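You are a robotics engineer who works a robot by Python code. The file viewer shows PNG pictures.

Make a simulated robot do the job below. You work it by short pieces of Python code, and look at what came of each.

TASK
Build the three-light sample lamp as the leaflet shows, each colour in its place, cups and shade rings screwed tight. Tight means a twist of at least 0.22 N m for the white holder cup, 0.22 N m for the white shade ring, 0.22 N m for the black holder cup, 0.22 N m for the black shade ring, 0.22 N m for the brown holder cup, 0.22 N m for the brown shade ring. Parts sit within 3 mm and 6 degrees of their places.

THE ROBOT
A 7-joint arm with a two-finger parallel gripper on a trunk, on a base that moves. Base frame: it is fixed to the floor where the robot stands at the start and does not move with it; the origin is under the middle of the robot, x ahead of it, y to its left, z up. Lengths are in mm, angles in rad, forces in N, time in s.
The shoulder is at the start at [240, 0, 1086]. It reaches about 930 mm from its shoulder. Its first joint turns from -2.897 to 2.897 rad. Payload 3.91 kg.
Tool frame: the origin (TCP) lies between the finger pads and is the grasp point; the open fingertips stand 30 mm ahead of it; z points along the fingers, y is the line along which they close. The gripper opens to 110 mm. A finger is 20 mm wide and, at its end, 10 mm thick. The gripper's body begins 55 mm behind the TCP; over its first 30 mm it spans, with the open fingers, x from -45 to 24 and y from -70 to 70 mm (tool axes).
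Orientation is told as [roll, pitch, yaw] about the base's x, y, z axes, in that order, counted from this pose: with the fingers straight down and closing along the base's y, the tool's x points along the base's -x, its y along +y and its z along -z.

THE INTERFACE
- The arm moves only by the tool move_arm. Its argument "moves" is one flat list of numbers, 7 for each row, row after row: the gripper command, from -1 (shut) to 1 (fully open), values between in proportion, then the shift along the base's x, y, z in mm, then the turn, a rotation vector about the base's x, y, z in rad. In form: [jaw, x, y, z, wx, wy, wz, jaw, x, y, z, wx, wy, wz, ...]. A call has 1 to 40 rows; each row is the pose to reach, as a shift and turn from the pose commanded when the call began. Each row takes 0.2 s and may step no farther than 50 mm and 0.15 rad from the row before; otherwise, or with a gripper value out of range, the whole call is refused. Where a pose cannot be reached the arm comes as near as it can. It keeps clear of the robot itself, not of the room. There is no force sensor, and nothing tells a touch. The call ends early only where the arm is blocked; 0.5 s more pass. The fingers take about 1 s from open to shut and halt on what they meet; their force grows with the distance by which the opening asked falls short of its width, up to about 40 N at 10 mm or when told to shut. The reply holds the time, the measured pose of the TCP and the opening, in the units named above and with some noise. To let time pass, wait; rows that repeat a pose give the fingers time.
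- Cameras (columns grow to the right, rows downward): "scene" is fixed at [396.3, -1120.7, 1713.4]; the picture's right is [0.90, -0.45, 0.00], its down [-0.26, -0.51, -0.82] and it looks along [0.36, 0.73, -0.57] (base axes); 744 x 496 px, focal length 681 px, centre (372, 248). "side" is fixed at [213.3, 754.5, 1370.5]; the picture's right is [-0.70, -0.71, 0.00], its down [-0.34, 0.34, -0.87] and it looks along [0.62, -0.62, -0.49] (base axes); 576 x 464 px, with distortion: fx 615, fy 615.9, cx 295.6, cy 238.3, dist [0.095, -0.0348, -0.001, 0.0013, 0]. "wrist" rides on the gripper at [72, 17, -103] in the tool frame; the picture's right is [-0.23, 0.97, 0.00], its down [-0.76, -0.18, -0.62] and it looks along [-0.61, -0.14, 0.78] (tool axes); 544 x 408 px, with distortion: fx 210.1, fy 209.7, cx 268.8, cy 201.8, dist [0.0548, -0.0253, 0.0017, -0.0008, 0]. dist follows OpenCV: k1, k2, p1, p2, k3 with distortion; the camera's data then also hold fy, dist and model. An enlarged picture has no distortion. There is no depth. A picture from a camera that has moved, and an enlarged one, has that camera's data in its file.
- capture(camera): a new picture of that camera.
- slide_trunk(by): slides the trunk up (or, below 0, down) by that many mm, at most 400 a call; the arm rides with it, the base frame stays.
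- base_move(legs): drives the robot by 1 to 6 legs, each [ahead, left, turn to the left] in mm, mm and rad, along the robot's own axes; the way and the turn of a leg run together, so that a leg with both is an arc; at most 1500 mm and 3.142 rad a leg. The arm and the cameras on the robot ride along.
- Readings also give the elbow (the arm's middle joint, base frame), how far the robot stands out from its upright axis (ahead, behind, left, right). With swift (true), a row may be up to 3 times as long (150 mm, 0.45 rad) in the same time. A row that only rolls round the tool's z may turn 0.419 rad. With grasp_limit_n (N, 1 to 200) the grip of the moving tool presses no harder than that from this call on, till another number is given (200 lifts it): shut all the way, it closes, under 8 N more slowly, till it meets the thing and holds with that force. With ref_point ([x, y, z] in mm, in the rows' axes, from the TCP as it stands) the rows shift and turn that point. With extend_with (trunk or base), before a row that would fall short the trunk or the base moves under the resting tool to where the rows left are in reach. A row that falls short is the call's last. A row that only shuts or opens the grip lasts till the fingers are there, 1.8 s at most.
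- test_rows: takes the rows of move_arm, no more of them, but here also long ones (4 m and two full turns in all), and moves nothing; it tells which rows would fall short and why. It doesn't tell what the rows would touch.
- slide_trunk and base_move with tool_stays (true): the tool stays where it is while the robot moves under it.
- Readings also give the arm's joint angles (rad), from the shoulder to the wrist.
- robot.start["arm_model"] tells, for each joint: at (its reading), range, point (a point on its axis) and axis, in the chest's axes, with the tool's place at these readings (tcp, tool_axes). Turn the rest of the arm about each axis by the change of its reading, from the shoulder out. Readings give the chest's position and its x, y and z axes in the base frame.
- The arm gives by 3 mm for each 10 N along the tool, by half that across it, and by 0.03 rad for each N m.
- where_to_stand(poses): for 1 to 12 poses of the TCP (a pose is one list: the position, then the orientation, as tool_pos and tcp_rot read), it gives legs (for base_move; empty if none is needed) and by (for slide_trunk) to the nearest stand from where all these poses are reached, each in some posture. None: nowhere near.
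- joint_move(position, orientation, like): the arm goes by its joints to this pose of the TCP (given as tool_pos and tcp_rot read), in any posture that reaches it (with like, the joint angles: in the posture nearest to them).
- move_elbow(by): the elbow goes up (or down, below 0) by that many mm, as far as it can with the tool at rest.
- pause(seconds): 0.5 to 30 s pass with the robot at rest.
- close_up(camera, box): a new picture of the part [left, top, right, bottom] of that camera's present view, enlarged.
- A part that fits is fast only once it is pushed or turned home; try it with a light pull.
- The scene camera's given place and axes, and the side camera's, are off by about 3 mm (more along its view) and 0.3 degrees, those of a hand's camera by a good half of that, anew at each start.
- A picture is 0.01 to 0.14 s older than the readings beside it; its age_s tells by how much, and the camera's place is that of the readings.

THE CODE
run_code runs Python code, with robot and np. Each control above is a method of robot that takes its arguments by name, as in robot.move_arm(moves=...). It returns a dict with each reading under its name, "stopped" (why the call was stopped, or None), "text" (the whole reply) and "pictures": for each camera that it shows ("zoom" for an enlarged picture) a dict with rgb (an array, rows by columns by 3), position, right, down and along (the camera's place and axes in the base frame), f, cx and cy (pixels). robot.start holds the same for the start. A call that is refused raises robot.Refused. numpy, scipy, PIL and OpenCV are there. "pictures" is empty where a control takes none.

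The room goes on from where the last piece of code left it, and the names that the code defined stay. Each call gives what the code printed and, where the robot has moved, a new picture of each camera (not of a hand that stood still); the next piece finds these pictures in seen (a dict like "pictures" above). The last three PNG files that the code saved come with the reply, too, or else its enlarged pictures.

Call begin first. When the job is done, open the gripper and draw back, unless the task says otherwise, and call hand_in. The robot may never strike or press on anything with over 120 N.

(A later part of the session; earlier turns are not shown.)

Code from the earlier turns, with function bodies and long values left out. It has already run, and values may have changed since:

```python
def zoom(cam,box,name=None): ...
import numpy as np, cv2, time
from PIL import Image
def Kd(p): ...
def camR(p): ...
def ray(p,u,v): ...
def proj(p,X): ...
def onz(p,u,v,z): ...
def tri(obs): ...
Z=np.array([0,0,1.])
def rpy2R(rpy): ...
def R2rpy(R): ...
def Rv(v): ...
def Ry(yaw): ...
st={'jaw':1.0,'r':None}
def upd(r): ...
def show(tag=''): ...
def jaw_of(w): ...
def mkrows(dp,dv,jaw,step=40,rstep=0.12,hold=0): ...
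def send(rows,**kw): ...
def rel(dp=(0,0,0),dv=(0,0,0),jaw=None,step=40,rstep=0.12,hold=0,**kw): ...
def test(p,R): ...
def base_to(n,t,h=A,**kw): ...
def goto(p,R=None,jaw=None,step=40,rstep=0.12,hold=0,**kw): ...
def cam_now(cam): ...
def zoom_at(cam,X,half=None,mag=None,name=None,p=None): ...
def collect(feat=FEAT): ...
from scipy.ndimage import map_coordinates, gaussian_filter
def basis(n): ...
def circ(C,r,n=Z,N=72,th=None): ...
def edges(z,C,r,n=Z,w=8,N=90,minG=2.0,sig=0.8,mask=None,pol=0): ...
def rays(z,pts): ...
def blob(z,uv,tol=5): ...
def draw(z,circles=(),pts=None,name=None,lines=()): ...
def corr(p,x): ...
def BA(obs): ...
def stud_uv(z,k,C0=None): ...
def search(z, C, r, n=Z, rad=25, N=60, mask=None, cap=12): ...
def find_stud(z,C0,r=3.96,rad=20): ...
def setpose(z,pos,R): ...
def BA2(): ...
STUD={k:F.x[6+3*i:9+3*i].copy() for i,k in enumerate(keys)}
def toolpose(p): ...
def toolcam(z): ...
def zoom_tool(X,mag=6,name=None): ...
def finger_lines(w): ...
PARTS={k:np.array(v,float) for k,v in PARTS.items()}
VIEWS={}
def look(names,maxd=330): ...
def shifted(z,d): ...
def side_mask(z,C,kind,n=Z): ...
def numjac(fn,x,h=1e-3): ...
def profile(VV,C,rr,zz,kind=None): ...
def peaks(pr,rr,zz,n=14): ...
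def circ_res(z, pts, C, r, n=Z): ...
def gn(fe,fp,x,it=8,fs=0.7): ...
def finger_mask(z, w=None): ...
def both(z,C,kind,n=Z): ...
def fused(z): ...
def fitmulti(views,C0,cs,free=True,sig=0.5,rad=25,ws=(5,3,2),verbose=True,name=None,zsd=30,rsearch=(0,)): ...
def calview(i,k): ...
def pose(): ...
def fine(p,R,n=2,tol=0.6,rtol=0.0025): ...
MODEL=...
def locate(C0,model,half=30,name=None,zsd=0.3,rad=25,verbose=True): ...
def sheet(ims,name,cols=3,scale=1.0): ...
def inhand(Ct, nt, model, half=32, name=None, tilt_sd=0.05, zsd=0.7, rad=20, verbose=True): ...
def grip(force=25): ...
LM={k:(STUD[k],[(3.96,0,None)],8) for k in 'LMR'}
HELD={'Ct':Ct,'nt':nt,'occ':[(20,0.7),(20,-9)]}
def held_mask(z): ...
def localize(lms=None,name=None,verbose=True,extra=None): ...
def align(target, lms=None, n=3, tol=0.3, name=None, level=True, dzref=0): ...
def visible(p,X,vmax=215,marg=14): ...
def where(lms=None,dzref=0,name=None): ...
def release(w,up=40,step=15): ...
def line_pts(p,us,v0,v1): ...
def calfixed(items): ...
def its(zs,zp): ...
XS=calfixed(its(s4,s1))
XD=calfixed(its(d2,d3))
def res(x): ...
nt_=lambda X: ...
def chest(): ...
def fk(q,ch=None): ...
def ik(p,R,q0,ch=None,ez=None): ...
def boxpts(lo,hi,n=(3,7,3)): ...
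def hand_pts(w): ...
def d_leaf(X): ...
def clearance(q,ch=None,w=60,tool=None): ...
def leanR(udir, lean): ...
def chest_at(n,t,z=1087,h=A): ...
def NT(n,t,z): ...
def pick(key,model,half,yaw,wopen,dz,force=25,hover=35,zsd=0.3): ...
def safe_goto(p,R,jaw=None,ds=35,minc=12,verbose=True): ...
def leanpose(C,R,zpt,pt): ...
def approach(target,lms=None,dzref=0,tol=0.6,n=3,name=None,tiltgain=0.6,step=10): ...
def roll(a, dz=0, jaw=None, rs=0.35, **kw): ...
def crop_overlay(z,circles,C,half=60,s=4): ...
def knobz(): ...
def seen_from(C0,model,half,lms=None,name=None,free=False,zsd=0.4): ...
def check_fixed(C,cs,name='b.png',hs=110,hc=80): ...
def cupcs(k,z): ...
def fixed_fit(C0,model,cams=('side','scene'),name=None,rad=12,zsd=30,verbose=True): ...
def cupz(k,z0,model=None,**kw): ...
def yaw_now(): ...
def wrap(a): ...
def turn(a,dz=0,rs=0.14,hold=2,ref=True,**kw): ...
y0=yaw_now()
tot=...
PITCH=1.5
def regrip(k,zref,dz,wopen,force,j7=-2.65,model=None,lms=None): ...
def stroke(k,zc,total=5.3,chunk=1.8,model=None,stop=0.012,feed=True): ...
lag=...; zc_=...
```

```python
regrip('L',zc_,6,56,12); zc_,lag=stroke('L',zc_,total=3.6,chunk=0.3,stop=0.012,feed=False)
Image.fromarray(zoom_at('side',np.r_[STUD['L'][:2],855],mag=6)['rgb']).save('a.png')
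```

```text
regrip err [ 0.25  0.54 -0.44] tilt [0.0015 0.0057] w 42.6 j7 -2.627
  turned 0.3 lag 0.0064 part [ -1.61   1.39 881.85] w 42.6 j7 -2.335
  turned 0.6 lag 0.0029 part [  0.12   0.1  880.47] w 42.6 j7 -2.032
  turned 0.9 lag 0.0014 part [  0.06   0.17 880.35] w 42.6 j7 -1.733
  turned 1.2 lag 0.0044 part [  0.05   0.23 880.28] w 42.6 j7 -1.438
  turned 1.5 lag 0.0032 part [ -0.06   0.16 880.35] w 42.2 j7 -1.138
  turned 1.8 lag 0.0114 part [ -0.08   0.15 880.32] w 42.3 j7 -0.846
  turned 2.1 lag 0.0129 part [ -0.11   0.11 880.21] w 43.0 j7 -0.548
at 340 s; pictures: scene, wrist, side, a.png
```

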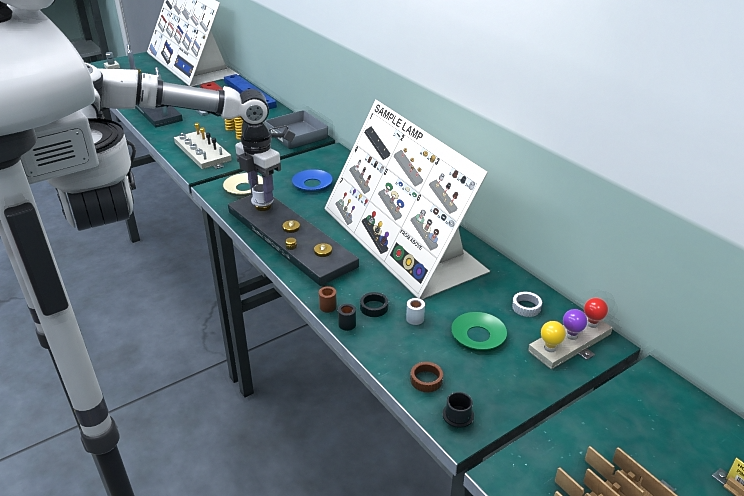

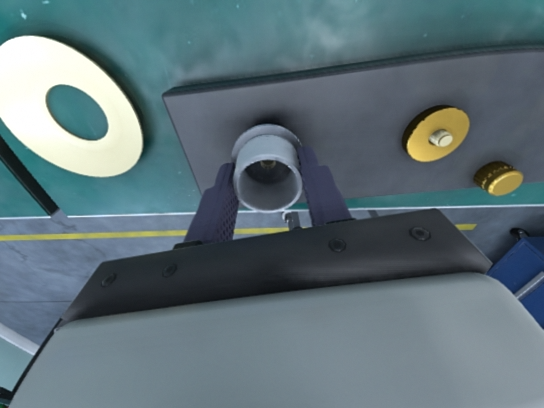

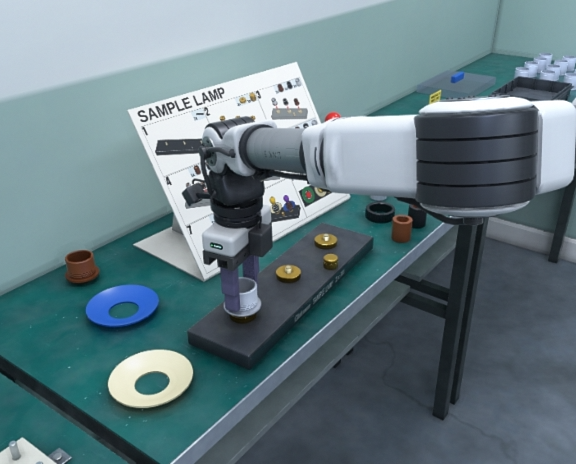

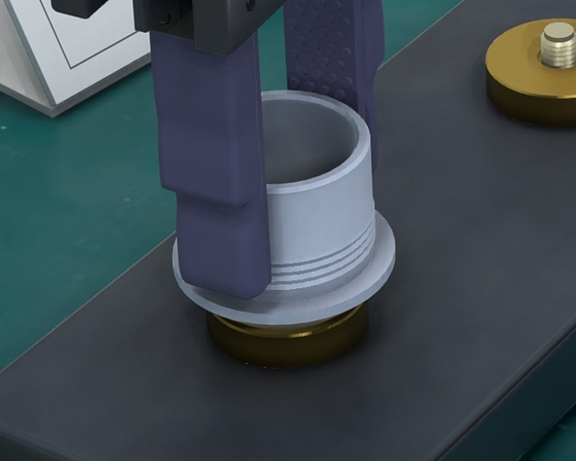

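```python
def twist_series(steps,lag0,a=0.1,ims=None):
    y0=yaw_now()-lag0; tot=0; out=[]
    for i in range(steps):
        turn(-a,hold=3); tot+=a; lag=wrap(yaw_now()-(y0-tot)); out.append(round(float(lag),4))
        if ims is not None: ims.append(zoom_tool(HELD['Ct']+[8,0,12],mag=4.5)['rgb'])
    print('lags',out,'j7',st['q'][6],'w',st['w']); return lag
ims=[zoom_tool(HELD['Ct']+[8,0,12],mag=4.5)['rgb']]
lag=twist_series(3,lag,0.07,ims)
sheet(ims,'a.png',cols=2)
print(cupz('L',zc_))
```

```text
lags [0.013, 0.0125, 0.0132] j7 -0.339 w 43.2
[792.6605 287.8558 880.2404]
at 343 s; pictures: scene, wrist, side, a.png
```

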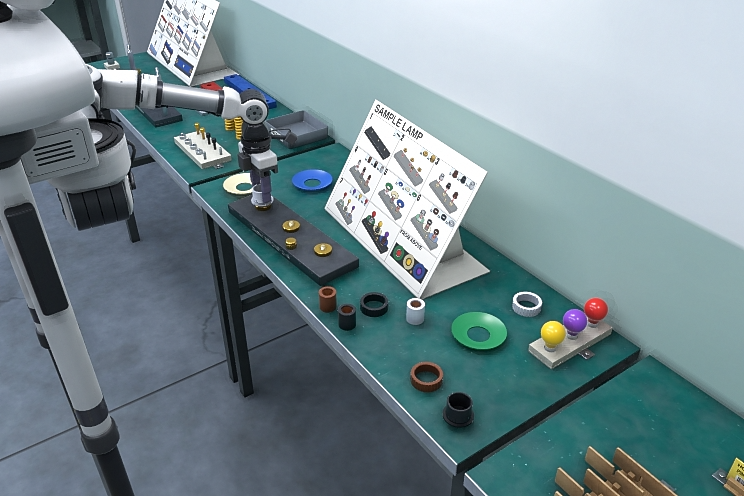

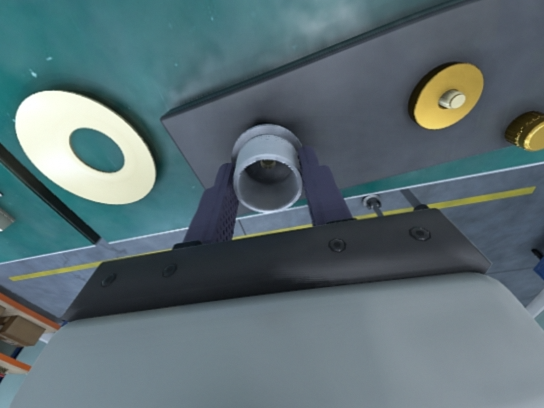

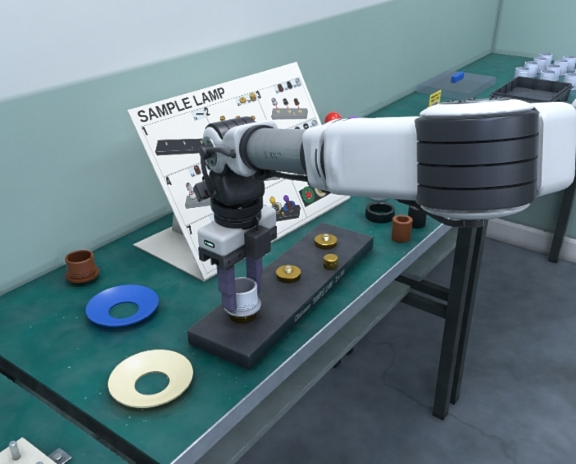

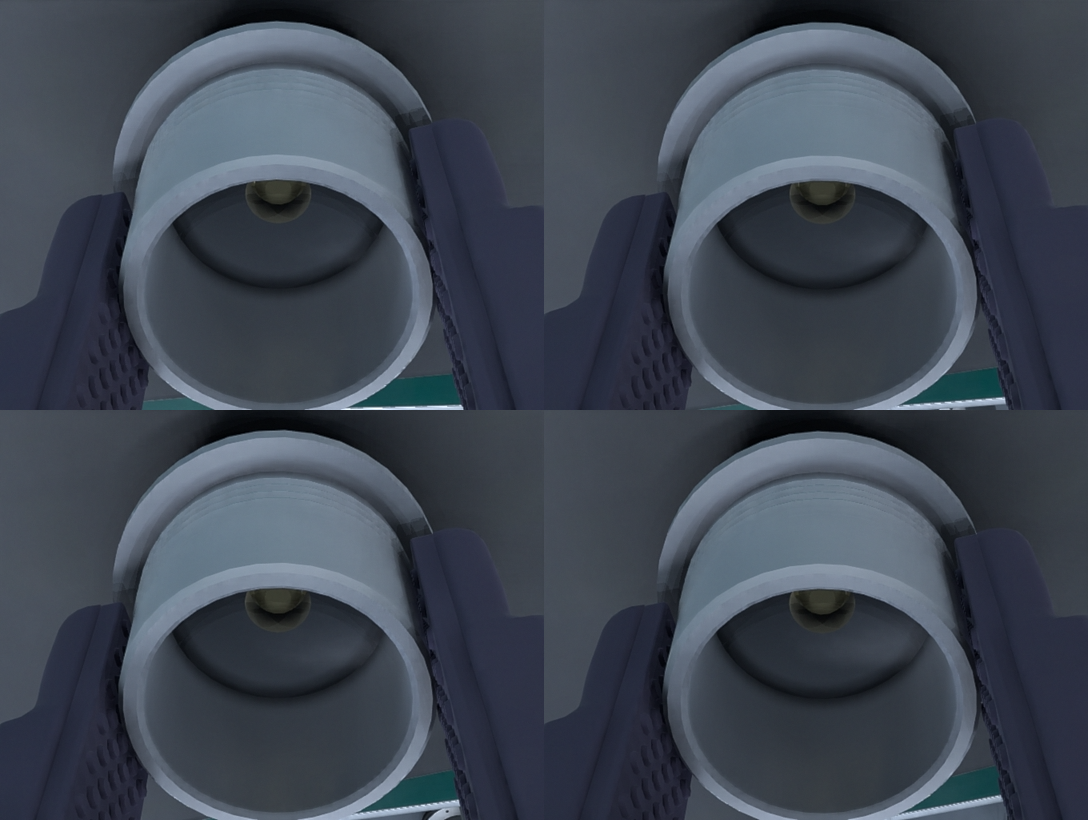

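```python
def facet(z,C,r,n=Z,kind=None,Ns=range(16,73)):
    e=edges(z,C,r,n,w=4,N=400,mask=both(z,C,kind,n)); res=circ_res(z,e,C,r,n)
    K,_=Kd(z); d=np.c_[(e-K[:2,2])/K[0,0],np.ones(len(e))]@camR(z); X=z['position']+d*(((C-z['position'])@n)/(d@n))[:,None]-C; th=np.arctan2(X[:,1],X[:,0])
    B=np.c_[np.ones(len(th)),np.cos(th),np.sin(th),np.cos(2*th),np.sin(2*th),np.cos(3*th),np.sin(3*th)]; res=res-B@np.linalg.lstsq(B,res,rcond=None)[0]; res=np.clip(res,-1,1)
    a={N:2*np.mean(res*np.exp(1j*N*th)) for N in Ns}; N=max(a,key=lambda k:abs(a[k])); return N,round(float(abs(a[N])),2),round(float(np.angle(a[N])/N),4)
def cup_facet(k,zc,Ns=range(16,73)):
    z=fused(zoom_at('wrist',np.r_[STUD[k][:2],zc],half=26)); C,cc,VV=fitmulti([z],np.r_[STUD[k][:2],zc],MODEL['c'],free=False,sig=0.01,zsd=0.4,verbose=False)
    return facet(VV[0],C,21.9,kind='notnear',Ns=Ns)
print(cup_facet('L',zc_))
rel(jaw=-1,grasp_limit_n=20); upd(robot.pause(seconds=0.6))
y0=yaw_now()-lag; tot=0
for i in range(6):
    turn(-0.05,hold=3); tot+=0.05; print(round(tot,2),'lag',round(wrap(yaw_now()-(y0-tot)),4),cup_facet('L',zc_),st['q'][6])
ya=yaw_now(); qa7=st['q'][6]; rel(jaw=jaw_of(56)); upd(robot.pause(seconds=0.6)); print('spring back',wrap(ya-yaw_now()),st['q'][6]-qa7,cup_facet('L',zc_))
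print(cupz('L',zc_)); zoom('side',[220,220,360,335],'a.png')
```

```text
(21, 0.27, -0.1328)
0.05 lag 0.0217 (19, 0.39, -0.0056) -0.295
0.1 lag 0.0195 (17, 0.32, 0.1681) -0.243
0.15 lag 0.0173 (16, 0.25, 0.1449) -0.19
0.2 lag 0.019 (19, 0.2, -0.1555) -0.141
0.25 lag 0.0094 (19, 0.16, 0.1042) -0.084
0.3 lag 0.0188 (21, 0.2, 0.1372) -0.042
spring back 0.008424311291522102 0.009000000000000001 (19, 0.19, 0.0835)
[792.6663 287.8599 880.235 ]
at 351 s; pictures: scene, wrist, side, a.png
```

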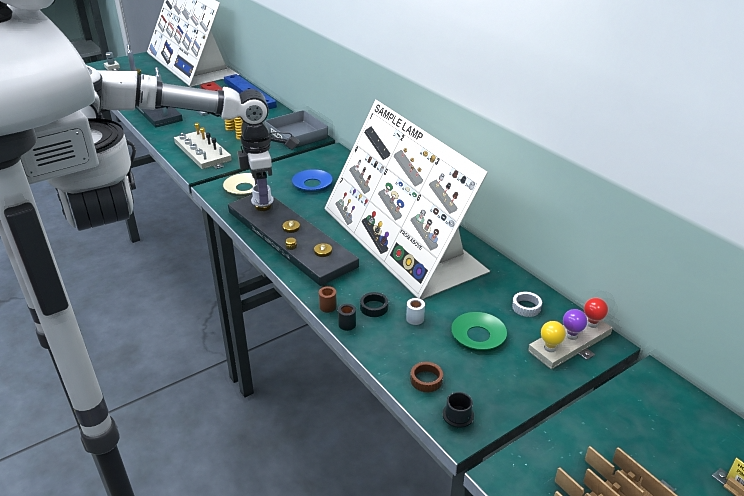

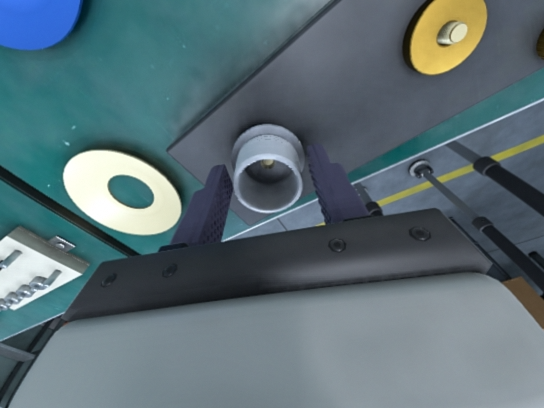

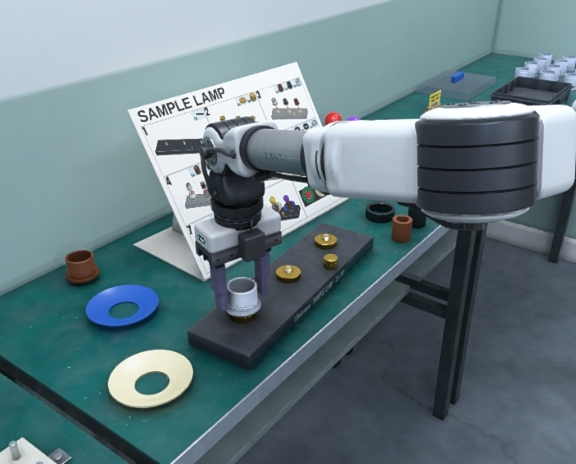

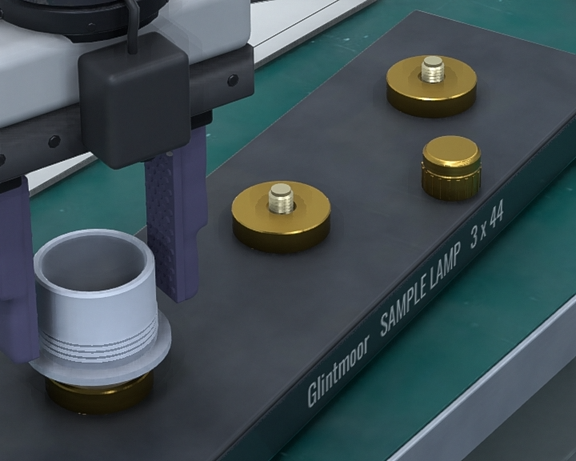

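```python
HELD.clear(); del LM['L'],LM['wL']
rel([0,0,50],step=15)
ZCUP=880.25
LM['cL']=(np.r_[STUD['L'][:2],ZCUP],MODEL['c'],34)
localize(); localize(['M','wM','R']); print()
PARTS['cBk'],_,_=fitmulti(VIEWS['cBk'],np.r_[PARTS['cBk'][:2],842.9],MODEL['c'],free=False,zsd=0.3)
goto(NT(820,-200,945),Ry(3.0),rstep=0.14,jaw=jaw_of(62)); goto(PARTS['cBk']+[0,0,85],Ry(3.2)); show()
Ct,nt=pick('cBk',MODEL['c'],38,3.2,62,6.0,force=30,hover=40)
print(Ct,nt)
rel([0,0,70]); Ct2,nt2=inhand(Ct,nt,MODEL['c'],half=42,name='a.png',tilt_sd=0.005,zsd=0.4); show()
HELD.update(Ct=Ct2,nt=nt2,occ=[(22,1),(22,-15),(27,-31),(20,-43)])
```

```text
loc ['M', 'wM', 'cL'] corr [ 0.18 -0.12  0.48] sd [0.1  0.08 0.13] med px 0.29 | loc ['M', 'wM'] corr [ 0.16 -0.18  0.37] sd [0.14 0.18 0.37] med px 0.26 | 
C [ 881.21 -475.75  842.62] sd [0.3  0.31 0.24] circles [(21.89, 842.62), (18.4, 842.43)] offs [0.9 0.8 1.1] med px 0.53 n 221
 p [882.4, -475.8, 926.8] rot [-0.005, -0.003, -3.08] w 61.9 q [0.354, 1.695, 1.782, 1.148, 1.365, 1.436, -1.384] elbow [762.0, -136.2, 1174.3]
seen at [ 880.22 -476.03  842.46] from tool [  0.36   1.91 -46.18]
seen at [ 882.62 -476.66  842.42] from tool [ 0.95  0.11 -7.09]
grip width 42.8
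[ 0.9304 -0.069   7.0968] [ 0.0034  0.0013 -1.    ]
in hand [1.14 0.56 7.01] axis [ 0.0034  0.0008 -1.    ] sd [0.293 0.148 0.317 0.005 0.005] med px 0.46 40
 p [882.3, -475.0, 935.4] rot [0.001, 0.005, -3.09] w 42.8 q [0.344, 1.71, 1.775, 1.168, 1.365, 1.438, -1.382] elbow [758.1, -136.9, 1182.6]
at 363 s; pictures: scene, wrist, side, a.png
```

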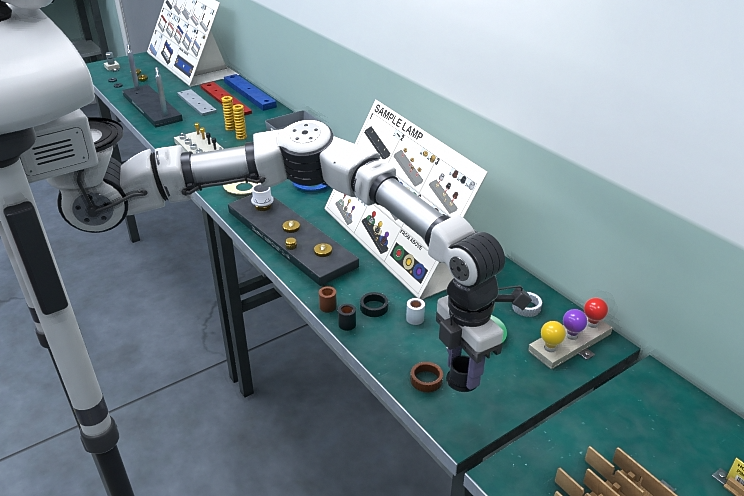

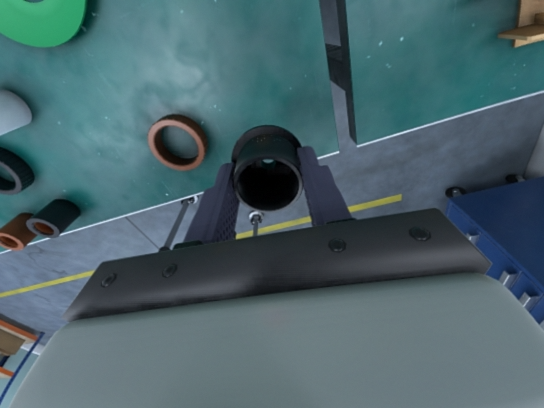

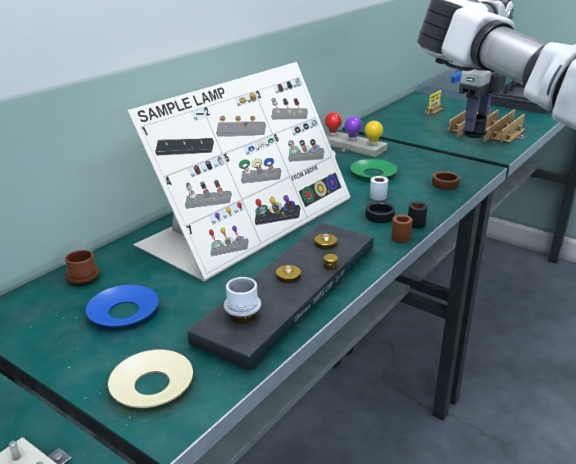

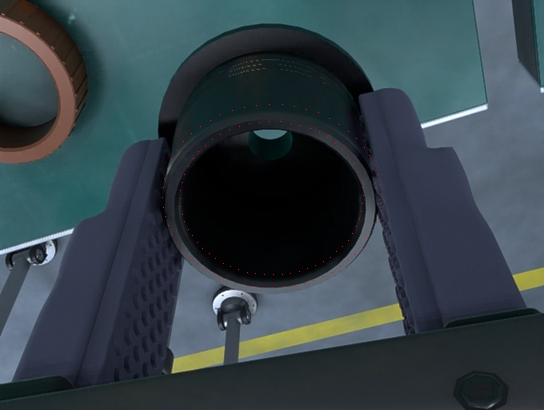

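```python
GAM={'g':1.0}
_zoom=zoom
def zoom(cam,box,name=None):
    p=dict(_zoom(cam,box))
    if GAM['g']!=1: p['rgb']=(255*((p['rgb'].astype(np.float32)+4)/259)**GAM['g']).astype(np.uint8)
    if name: Image.fromarray(p['rgb']).save(name)
    return p
_=fitmulti(VIEWS['cWh'],PARTS['cWh'],[(21.9,0,'notnear'),(18.4,-0.2,'far'),(26.9,-33.4,'near')],ws=(3,2,1.5))
GAM['g']=0.5
mc=[(26.9,-33.3,'near'),(21.9,0,'notnear'),(18.4,-0.2,'far')]
print(inhand(np.array([0.5,0,7]),np.array([0,0,-1.]),mc,half=42,name='a.png',tilt_sd=0.005,zsd=0.4))
print(inhand(np.array([0.5,0,7]),np.array([0,0,-1.]),MODEL['c'],half=32,name='b.png',tilt_sd=0.005,zsd=0.4))
```

```text
C [ 845.63 -258.94  842.8 ] sd [0.23 0.3  0.51] circles [(21.9, 842.8), (18.41, 842.88), (26.94, 809.11)] offs [1.1 0.9 1.1 0.8 1.1] med px 0.17 n 475
in hand [-0.37 -0.17  6.67] axis [ 0.0002  0.0002 -1.    ] sd [0.156 0.095 0.158 0.004 0.004] med px 0.26 110
(array([-0.3723, -0.1719,  6.6745]), array([ 0.0002,  0.0002, -1.    ]))
in hand [-0.62 -0.2   6.9 ] axis [ 0.0015 -0.0003 -1.    ] sd [0.214 0.094 0.25  0.005 0.005] med px 0.28 77
(array([-0.6211, -0.1973,  6.9   ]), array([ 0.0015, -0.0003, -1.    ]))
at 363 s; pictures: a.png, b.png
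```

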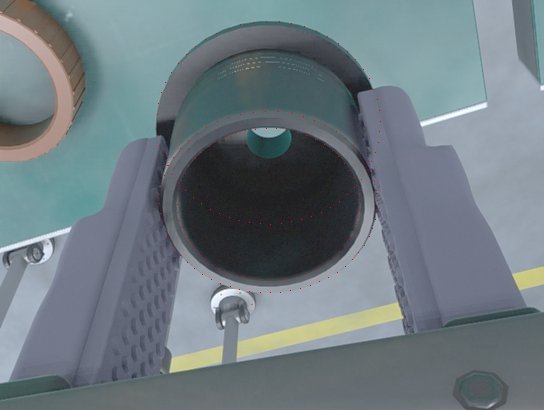

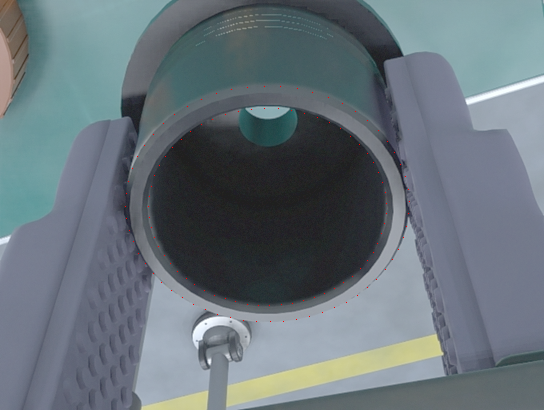

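```python
MODEL['c']=[(21.9,0,'notnear'),(18.4,-0.1,'far'),(26.92,-33.6,'near')]
GAM['g']=0.6
HELD.update(Ct=np.array([-0.5,-0.18,6.8]),nt=np.array([0.001,0,-1.]))
WM=LM.pop('wM'); LM.pop('M')
goto(NT(820,-200,955),Ry(3.3)); goto(np.r_[STUD['M'][:2],945],Ry(3.38)); show()
e=approach(np.r_[STUD['M'][:2],890.5],name='a.png')
C=fixed_fit(np.r_[STUD['M'][:2],890.5]-e,MODEL['c'],name='b.png'); print(C-STUD['M'])
```

```text
p [821.5, 168.6, 942.9] rot [-0.002, 0.005, -2.906] w 42.8 q [-1.292, 1.824, 1.705, 1.988, 1.395, 1.347, -0.744] elbow [494.9, 308.9, 1220.7]
loc ['R', 'wR', 'cL'] corr [ 0.81 -0.99  0.05] sd [0.09 0.13 0.06] med px 0.24 | err [ -0.09  -0.51 -46.2 ] tilt [-0.0021  0.0036]
loc ['R', 'wR', 'cL'] corr [ 0.41 -0.39 -0.71] sd [0.06 0.11 0.06] med px 0.38 | err [ 0.74  0.65 -1.14] tilt [-0.0014  0.0014]
loc ['R', 'wR', 'cL'] corr [-0.68 -0.04  0.42] sd [0.06 0.11 0.06] med px 0.31 | err [ 0.2  -0.36 -0.92] tilt [-0.0016  0.0018]
C [822.73 167.15 892.01] sd [0.14 0.16 0.16] circles [(21.9, 892.01), (18.4, 891.91), (26.92, 858.41)] offs [0. 0.] med px 0.34 n 46
[ 0.6899  0.6649 46.7205]
at 369 s; pictures: scene, wrist, side, a.png, b.png
```

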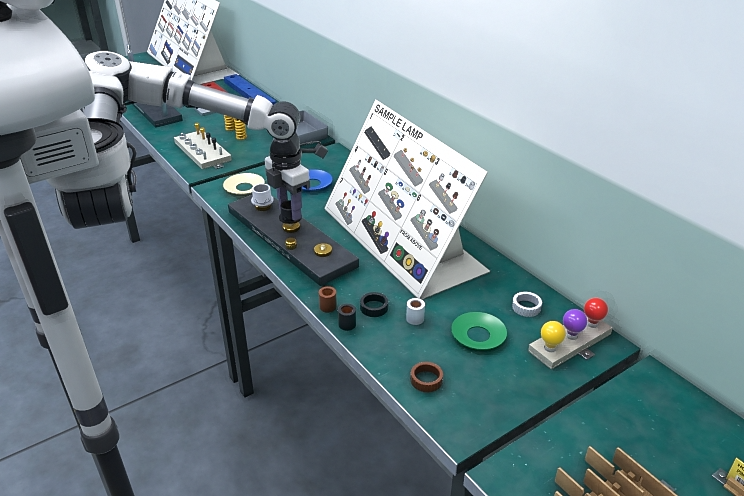

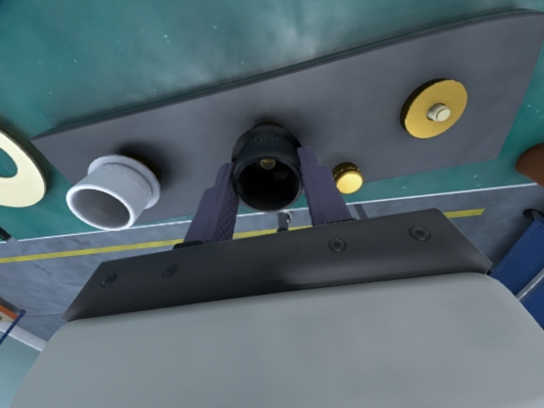

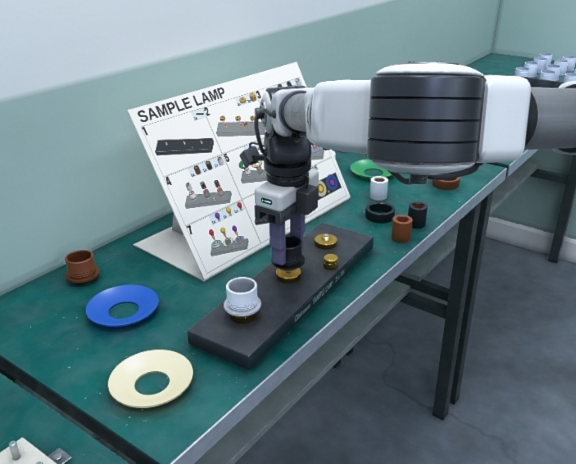

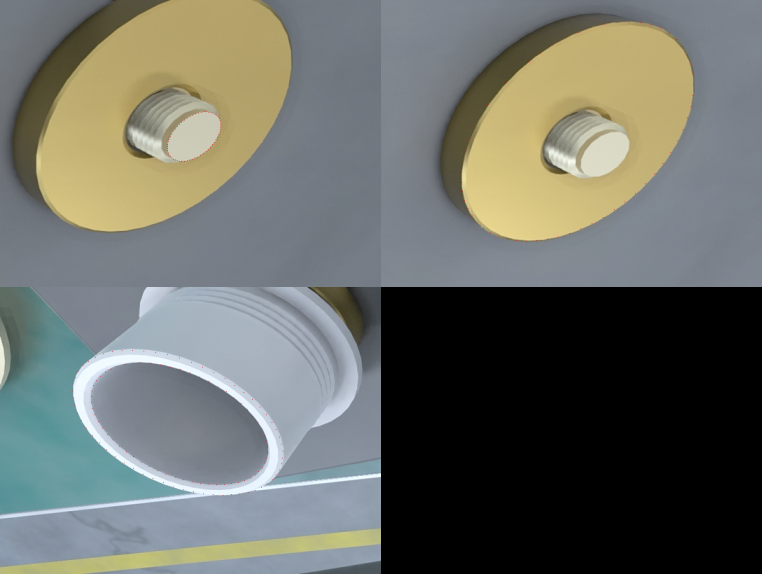

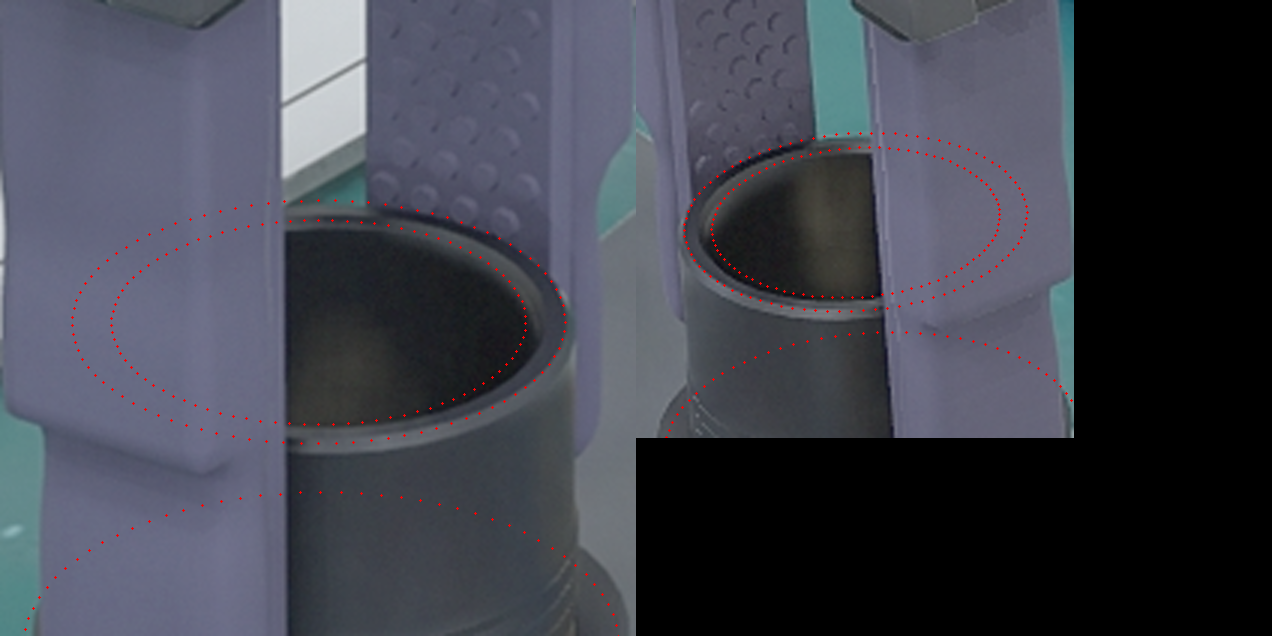

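```python
def zfit(xy,z0,model,span=2.5,cams=('side','scene'),name=None,V=None):
    tp,tR=pose()
    if V is None:
        V=[]
        for c in cams:
            C0=np.r_[xy,z0+np.mean([m[1] for m in model])]
            z=corr(zoom_at(c,C0,mag=6),XD if c=='side' else XS); z['tp']=tp; z['tR']=tR; z['w']=st['w']; V.append(z)
    zs_=np.arange(z0-span,z0+span,0.04); sc=np.zeros(len(zs_))
    for z in V:
        g=gaussian_filter(z['rgb'].astype(np.float32),(0.8,0.8,0)); gy,gx=np.gradient(g,axis=(0,1))
        for r,dz,kind in model:
            C=np.r_[xy,z0+dz]; m=both(z,C,kind); P3=np.array([X for X in circ(C,r,N=120) if m(X)])
            if len(P3)==0: continue
            T3=np.cross(Z,P3-C); T=proj(z,P3+0.001*T3)-proj(z,P3); T/=np.linalg.norm(T,axis=1)[:,None]
            Q=proj(z,(P3[None]+(zs_-z0)[:,None,None]*Z).reshape(-1,3))
            GX=np.stack([map_coordinates(gx[...,c],[Q[:,1],Q[:,0]],order=1) for c in range(3)],1).reshape(len(zs_),-1,3)
            GY=np.stack([map_coordinates(gy[...,c],[Q[:,1],Q[:,0]],order=1) for c in range(3)],1).reshape(len(zs_),-1,3)
            a=np.linalg.norm(GX*T[None,:,1:]-GY*T[None,:,:1],axis=2); b=np.linalg.norm(GX*T[None,:,:1]+GY*T[None,:,1:],axis=2)
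            sc+=np.sqrt(np.clip(a-1.5*b,0,25)).sum(1)
    sc=gaussian_filter(sc,2); zb=float(zs_[sc.argmax()]); C=np.r_[xy,zb]
    if name: sheet([crop_overlay(z,[(C+Z*m[1],m[0]) for m in model],C+Z*np.mean([m[1] for m in model]),int(max(m[0] for m in model)*z['f']/np.linalg.norm(C-z['position'])*1.25),2) for z in V],name)
    return zb
MZ_CUP=[(21.9,0,None),(18.4,-0.1,'far'),(26.92,-33.6,'near'),(26.9,-30.9,'near')]
def cupz(k,z0,model=None,**kw): return np.r_[STUD[k][:2],zfit(STUD[k][:2],z0,model or MZ_CUP,**kw)]
print('white',cupz('L',880.5))
def lower_until(k,zstart,lagmax=2.5,nmax=8,d=2,model=None):
    cmd=zstart; zc=zstart
    for i in range(nmax):
        rel([0,0,-d],step=1,hold=2); cmd-=d; P=where(); zc=P[2]; zf=cupz(k,zc,model)[2]
        print('   cmd',round(cmd,1),'lag',round(zc-cmd,1),'fixed z',round(zf,2))
        if zc-cmd>lagmax: break
    return zf,zc-cmd
zc_,zl=lower_until('M',891.4)
zc_,lag=stroke('M',zc_,total=3.3,chunk=1.1,feed=False)
_=cupz('M',zc_,name='a.png')
```

```text
white [792.6845 287.7687 879.8   ]
loc ['R', 'wR', 'cL'] corr [ 0.39 -0.43 -0.58] sd [0.06 0.11 0.05] med px 0.36 | part at [822.32 166.68 888.88] tilt [-0.0027 -0.0028]
   cmd 889.4 lag -0.5 fixed z 888.66
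loc ['R', 'wR', 'cL'] corr [ 0.4  -0.15 -0.16] sd [0.06 0.11 0.05] med px 0.31 | part at [822.15 166.32 886.25] tilt [-0.0018 -0.0002]
   cmd 887.4 lag -1.2 fixed z 885.95
loc ['R', 'wR', 'cL'] corr [ 0.34 -0.1  -0.15] sd [0.06 0.11 0.05] med px 0.3 | part at [822.12 166.32 886.25] tilt [-0.0028 -0.0006]
   cmd 885.4 lag 0.8 fixed z 885.95
loc ['R', 'wR', 'cL'] corr [ 0.33 -0.11 -0.15] sd [0.06 0.11 0.05] med px 0.32 | part at [822.11 166.32 886.24] tilt [-0.0029 -0.0007]
   cmd 883.4 lag 2.8 fixed z 885.94
  turned 1.1 lag 0.0037 part [  0.     0.   885.71] w 42.8 j7 0.33
  turned 2.2 lag 0.0053 part [  0.     0.   885.48] w 42.8 j7 1.429
  turned 3.3 lag 0.0051 part [  0.     0.   885.12] w 42.8 j7 2.527
at 379 s; pictures: scene, wrist, side, a.png
```

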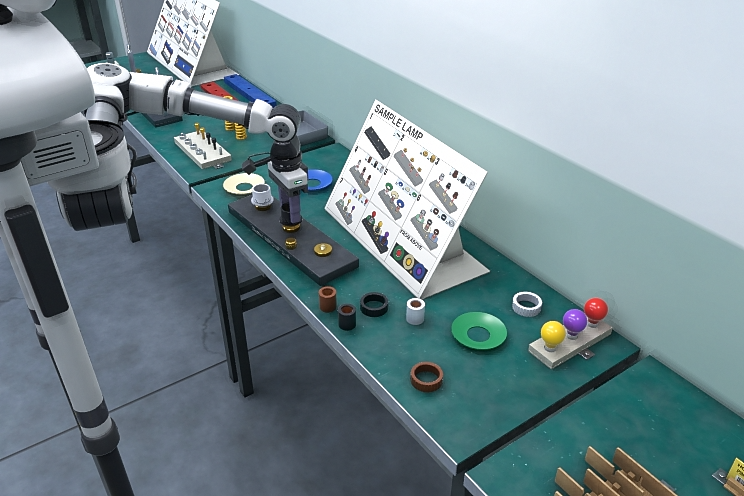

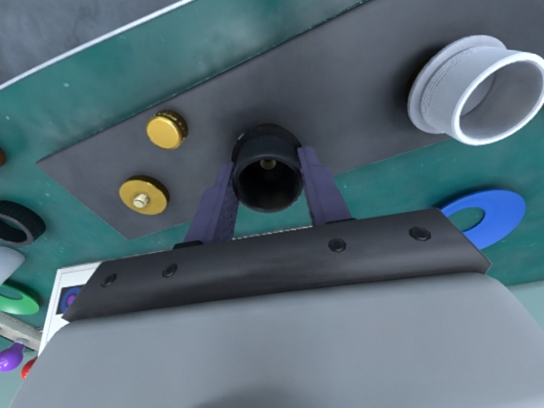

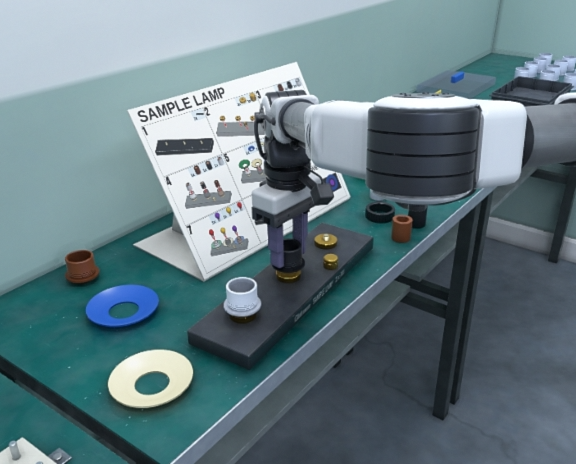

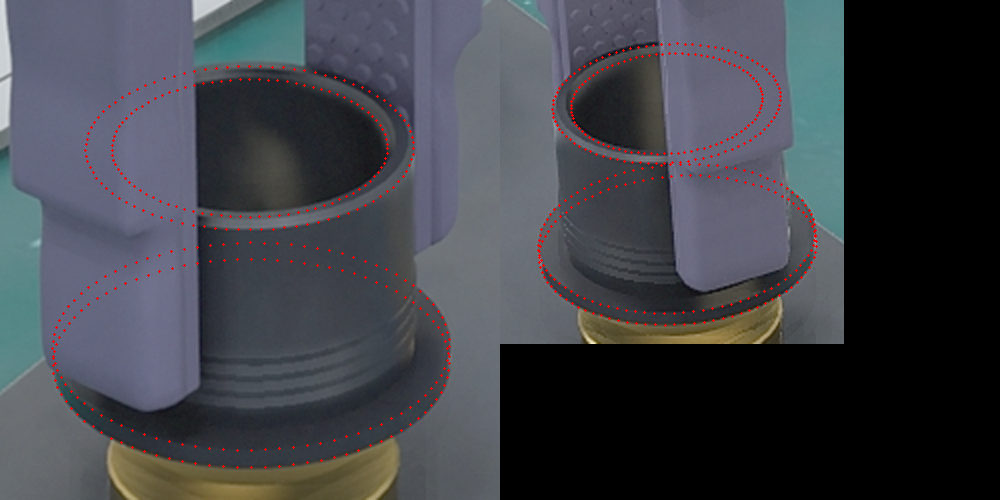

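```python
rel([0,0,1.8],hold=1)
for s in range(4):
    regrip('M',zc_+0.4,6,56,12); zc_,lag=stroke('M',zc_,chunk=2.65 if s<3 else 1.33,stop=0.009)
    if lag>0.009: break
_=cupz('M',zc_,name='a.png')
```

```text
regrip err [-0.22  0.42  0.72] tilt [-0.0007 -0.007 ] w 43.5 j7 -2.632
  turned 2.65 lag 0.0027 part [  0.     0.   884.55] w 43.5 j7 -0.009
  turned 5.3 lag -0.0009 part [  0.     0.   883.85] w 43.5 j7 2.649
regrip err [ 0.36 -0.31  0.46] tilt [-0.0018 -0.0073] w 43.5 j7 -2.635
  turned 2.65 lag -0.0019 part [  0.     0.   883.23] w 43.1 j7 -0.002
  turned 5.3 lag -0.0026 part [  0.     0.   882.61] w 43.1 j7 2.649
regrip err [ 0.31 -0.25 -0.37] tilt [ 0.0017 -0.0046] w 43.2 j7 -2.63
  turned 2.65 lag -0.0024 part [  0.     0.   882.03] w 43.2 j7 0.0
  turned 5.3 lag 0.0005 part [  0.     0.   881.38] w 43.2 j7 2.648
regrip err [ 0.27  0.21 -0.07] tilt [-0.0017 -0.0022] w 43.0 j7 -2.635
  turned 1.33 lag -0.0044 part [  0.     0.   881.12] w 43.0 j7 -1.316
  turned 2.66 lag -0.0061 part [  0.     0.   880.82] w 43.0 j7 0.014
  turned 3.99 lag -0.0067 part [  0.     0.   880.52] w 43.0 j7 1.351
  turned 5.3 lag -0.0017 part [  0.     0.   880.14] w 43.0 j7 2.651
at 445 s; pictures: scene, wrist, side, a.png
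```

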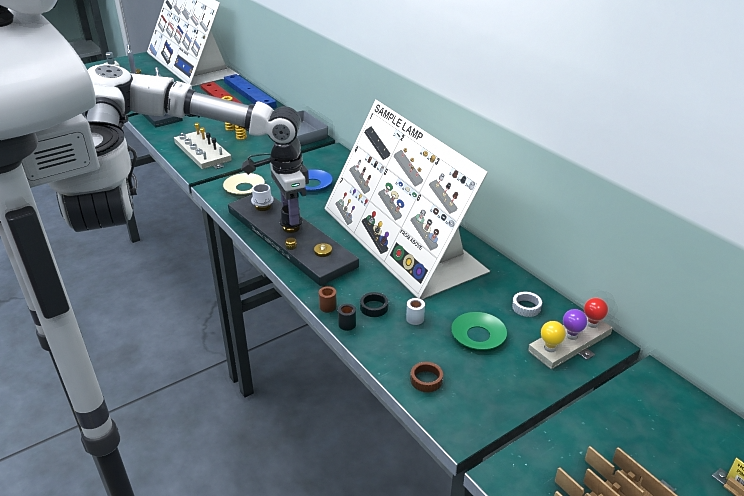

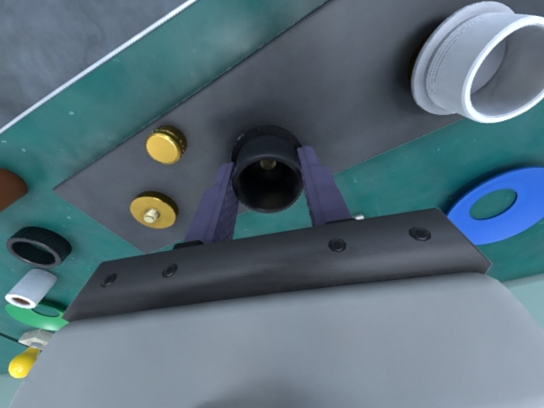

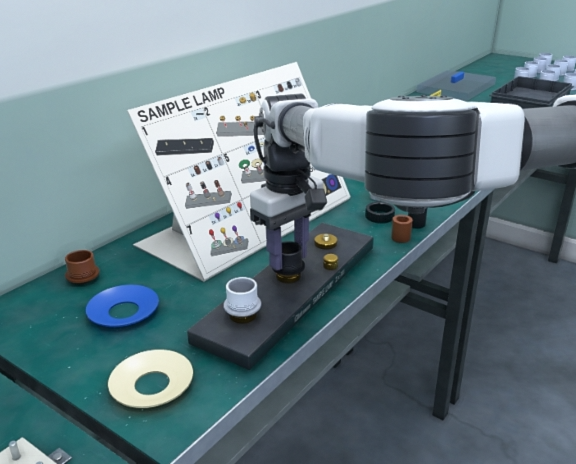

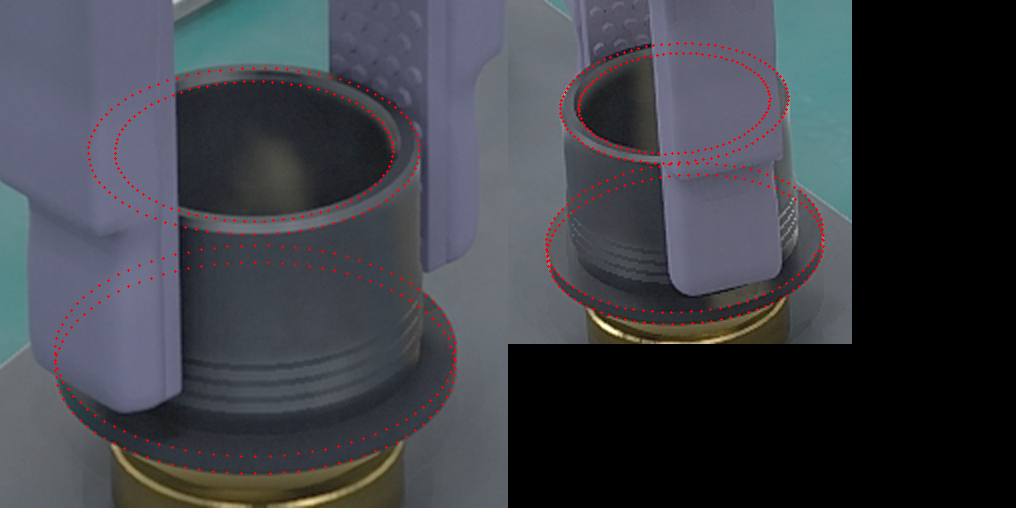

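```python
def tighten(k,zc,total=5.2,a=0.25,model=None,wopen=56,thr=0.011,extra=3):
    y0=yaw_now(); tot=0; lags=[]; hit=0
    while tot<total-1e-6 and st['q'][6]<2.75:
        aa=a if not hit else 0.08
        turn(-aa,hold=3); tot+=aa; lag=wrap(yaw_now()-(y0-tot)); lags.append(round(float(lag),4))
        if lag>thr or hit: hit+=1
        if hit>extra: break
    zc=cupz(k,zc,model)[2]; print('turned',round(tot,2),'lags',lags,'z',round(zc,2))
    ya=yaw_now(); qa7=st['q'][6]; rel(jaw=jaw_of(wopen)); upd(robot.pause(seconds=0.6)); print('spring back',round(wrap(ya-yaw_now()),4),round(st['q'][6]-qa7,4),'z',round(cupz(k,zc,model)[2],2))
    return zc,hit>extra
regrip('M',zc_+0.4,6,56,20); zc_,done=tighten('M',zc_); print(done)
GAM['g']=1; zoom('side',[220,220,360,335],'a.png'); GAM['g']=0.6
```

```text
regrip err [-0.37 -0.08 -0.41] tilt [-0.003  -0.0072] w 41.9 j7 -2.639
turned 2.24 lags [-0.0001, 0.0022, 0.0038, 0.0057, 0.0072, 0.0089, 0.0106, 0.0213, 0.0174, 0.0203, 0.0208] z 879.8
spring back 0.0194 0.018 z 879.78
True
at 465 s; pictures: scene, wrist, side, a.png
```

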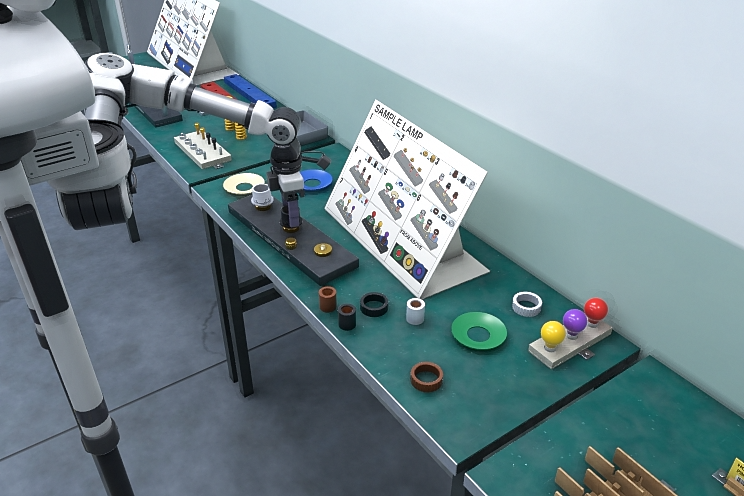

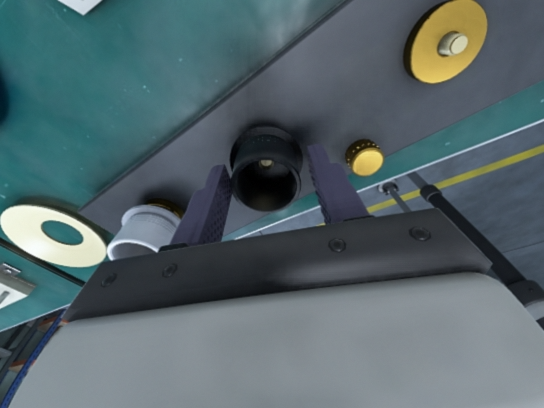

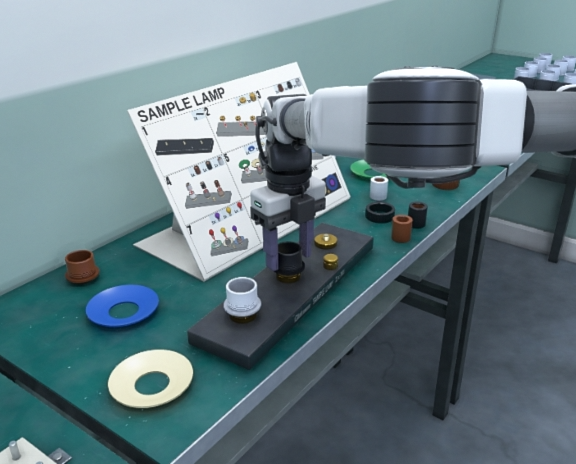

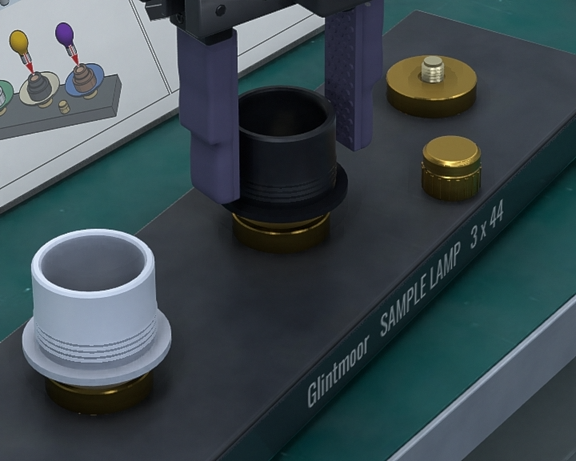

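```python
HELD.clear(); rel([0,0,55],step=15)
LM['cL']=(np.r_[STUD['L'][:2],ZCUP],MODEL['c'],40); LM['cM']=(np.r_[STUD['M'][:2],ZCUP],MODEL['c'],40)
Rb=leanR(0.16+np.pi,0.27); pb=leanpose(PARTS['cBr'],Rb,820,[2,0,30])
for t in (50,150,250):
    ch=chest_at(300,t,1117); q0=st['q'].copy(); q0[6]=2.5; q,e=ik(pb,Rb,q0,ch,1180); print(t,np.round(q,2),round(e,1),nt_(fk(q,ch)[2][3]),clearance(q,ch,60))
goto(NT(820,50,980),Ry(1.7),rstep=0.14); goto(NT(820,50,980),Ry(0.4),rstep=0.14); show()
base_to(300,150); show()
ok=safe_goto(NT(1000,240,950),Rb,ds=60)
if ok: ok=safe_goto(pb-45*Rb[:,2],Rb)
rel(jaw=jaw_of(60))
C,z=locate(PARTS['cBr'],MODEL['c'],half=40,name='a.png')
```

```text
50 [-1.    1.79  1.99  1.53  1.46  0.93  2.62] 0.0 [ 758.7  331.2 1179.9] (('j6', 49), ('box', 30))
150 [-0.88  1.78  1.97  1.62  1.57  0.97  2.36] 0.0 [ 792.1  401.6 1179.9] (('body', 51), ('box', 30))
250 [-0.7   1.78  1.96  1.64  1.61  1.01  2.15] 0.0 [ 832.3  453.6 1179.9] (('body', 51), ('box', 30))
 p [804.4, 166.9, 979.9] rot [-0.001, 0.007, 0.401] w 56.1 q [-1.347, 1.714, 1.515, 2.026, 1.412, 1.56, 2.211] elbow [481.4, 316.2, 1184.5]
base [276.4, 190.8, 0.157]
 p [899.7, 430.3, 980.3] rot [-0.001, 0.007, 0.408] w 56.1 q [-1.347, 1.714, 1.517, 2.026, 1.414, 1.56, 2.208] elbow [571.5, 580.5, 1183.6]
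ok (('body', 87), ('box', 161)) least [87, 161] elbow [ 681.7  484.5 1163.3] q [-1.257  1.656  1.573  2.119  1.707  1.353  2.251]
ok (('body', 43), ('box', 43)) least [43, 43] elbow [ 770.2  433.9 1129.6] q [-0.963  1.574  1.677  1.695  1.768  1.267  2.37 ]
seen at [1093.25  385.56  842.89] from tool [ 18.3    3.58 -50.02]
at 480 s; pictures: scene, wrist, side, a.png
```

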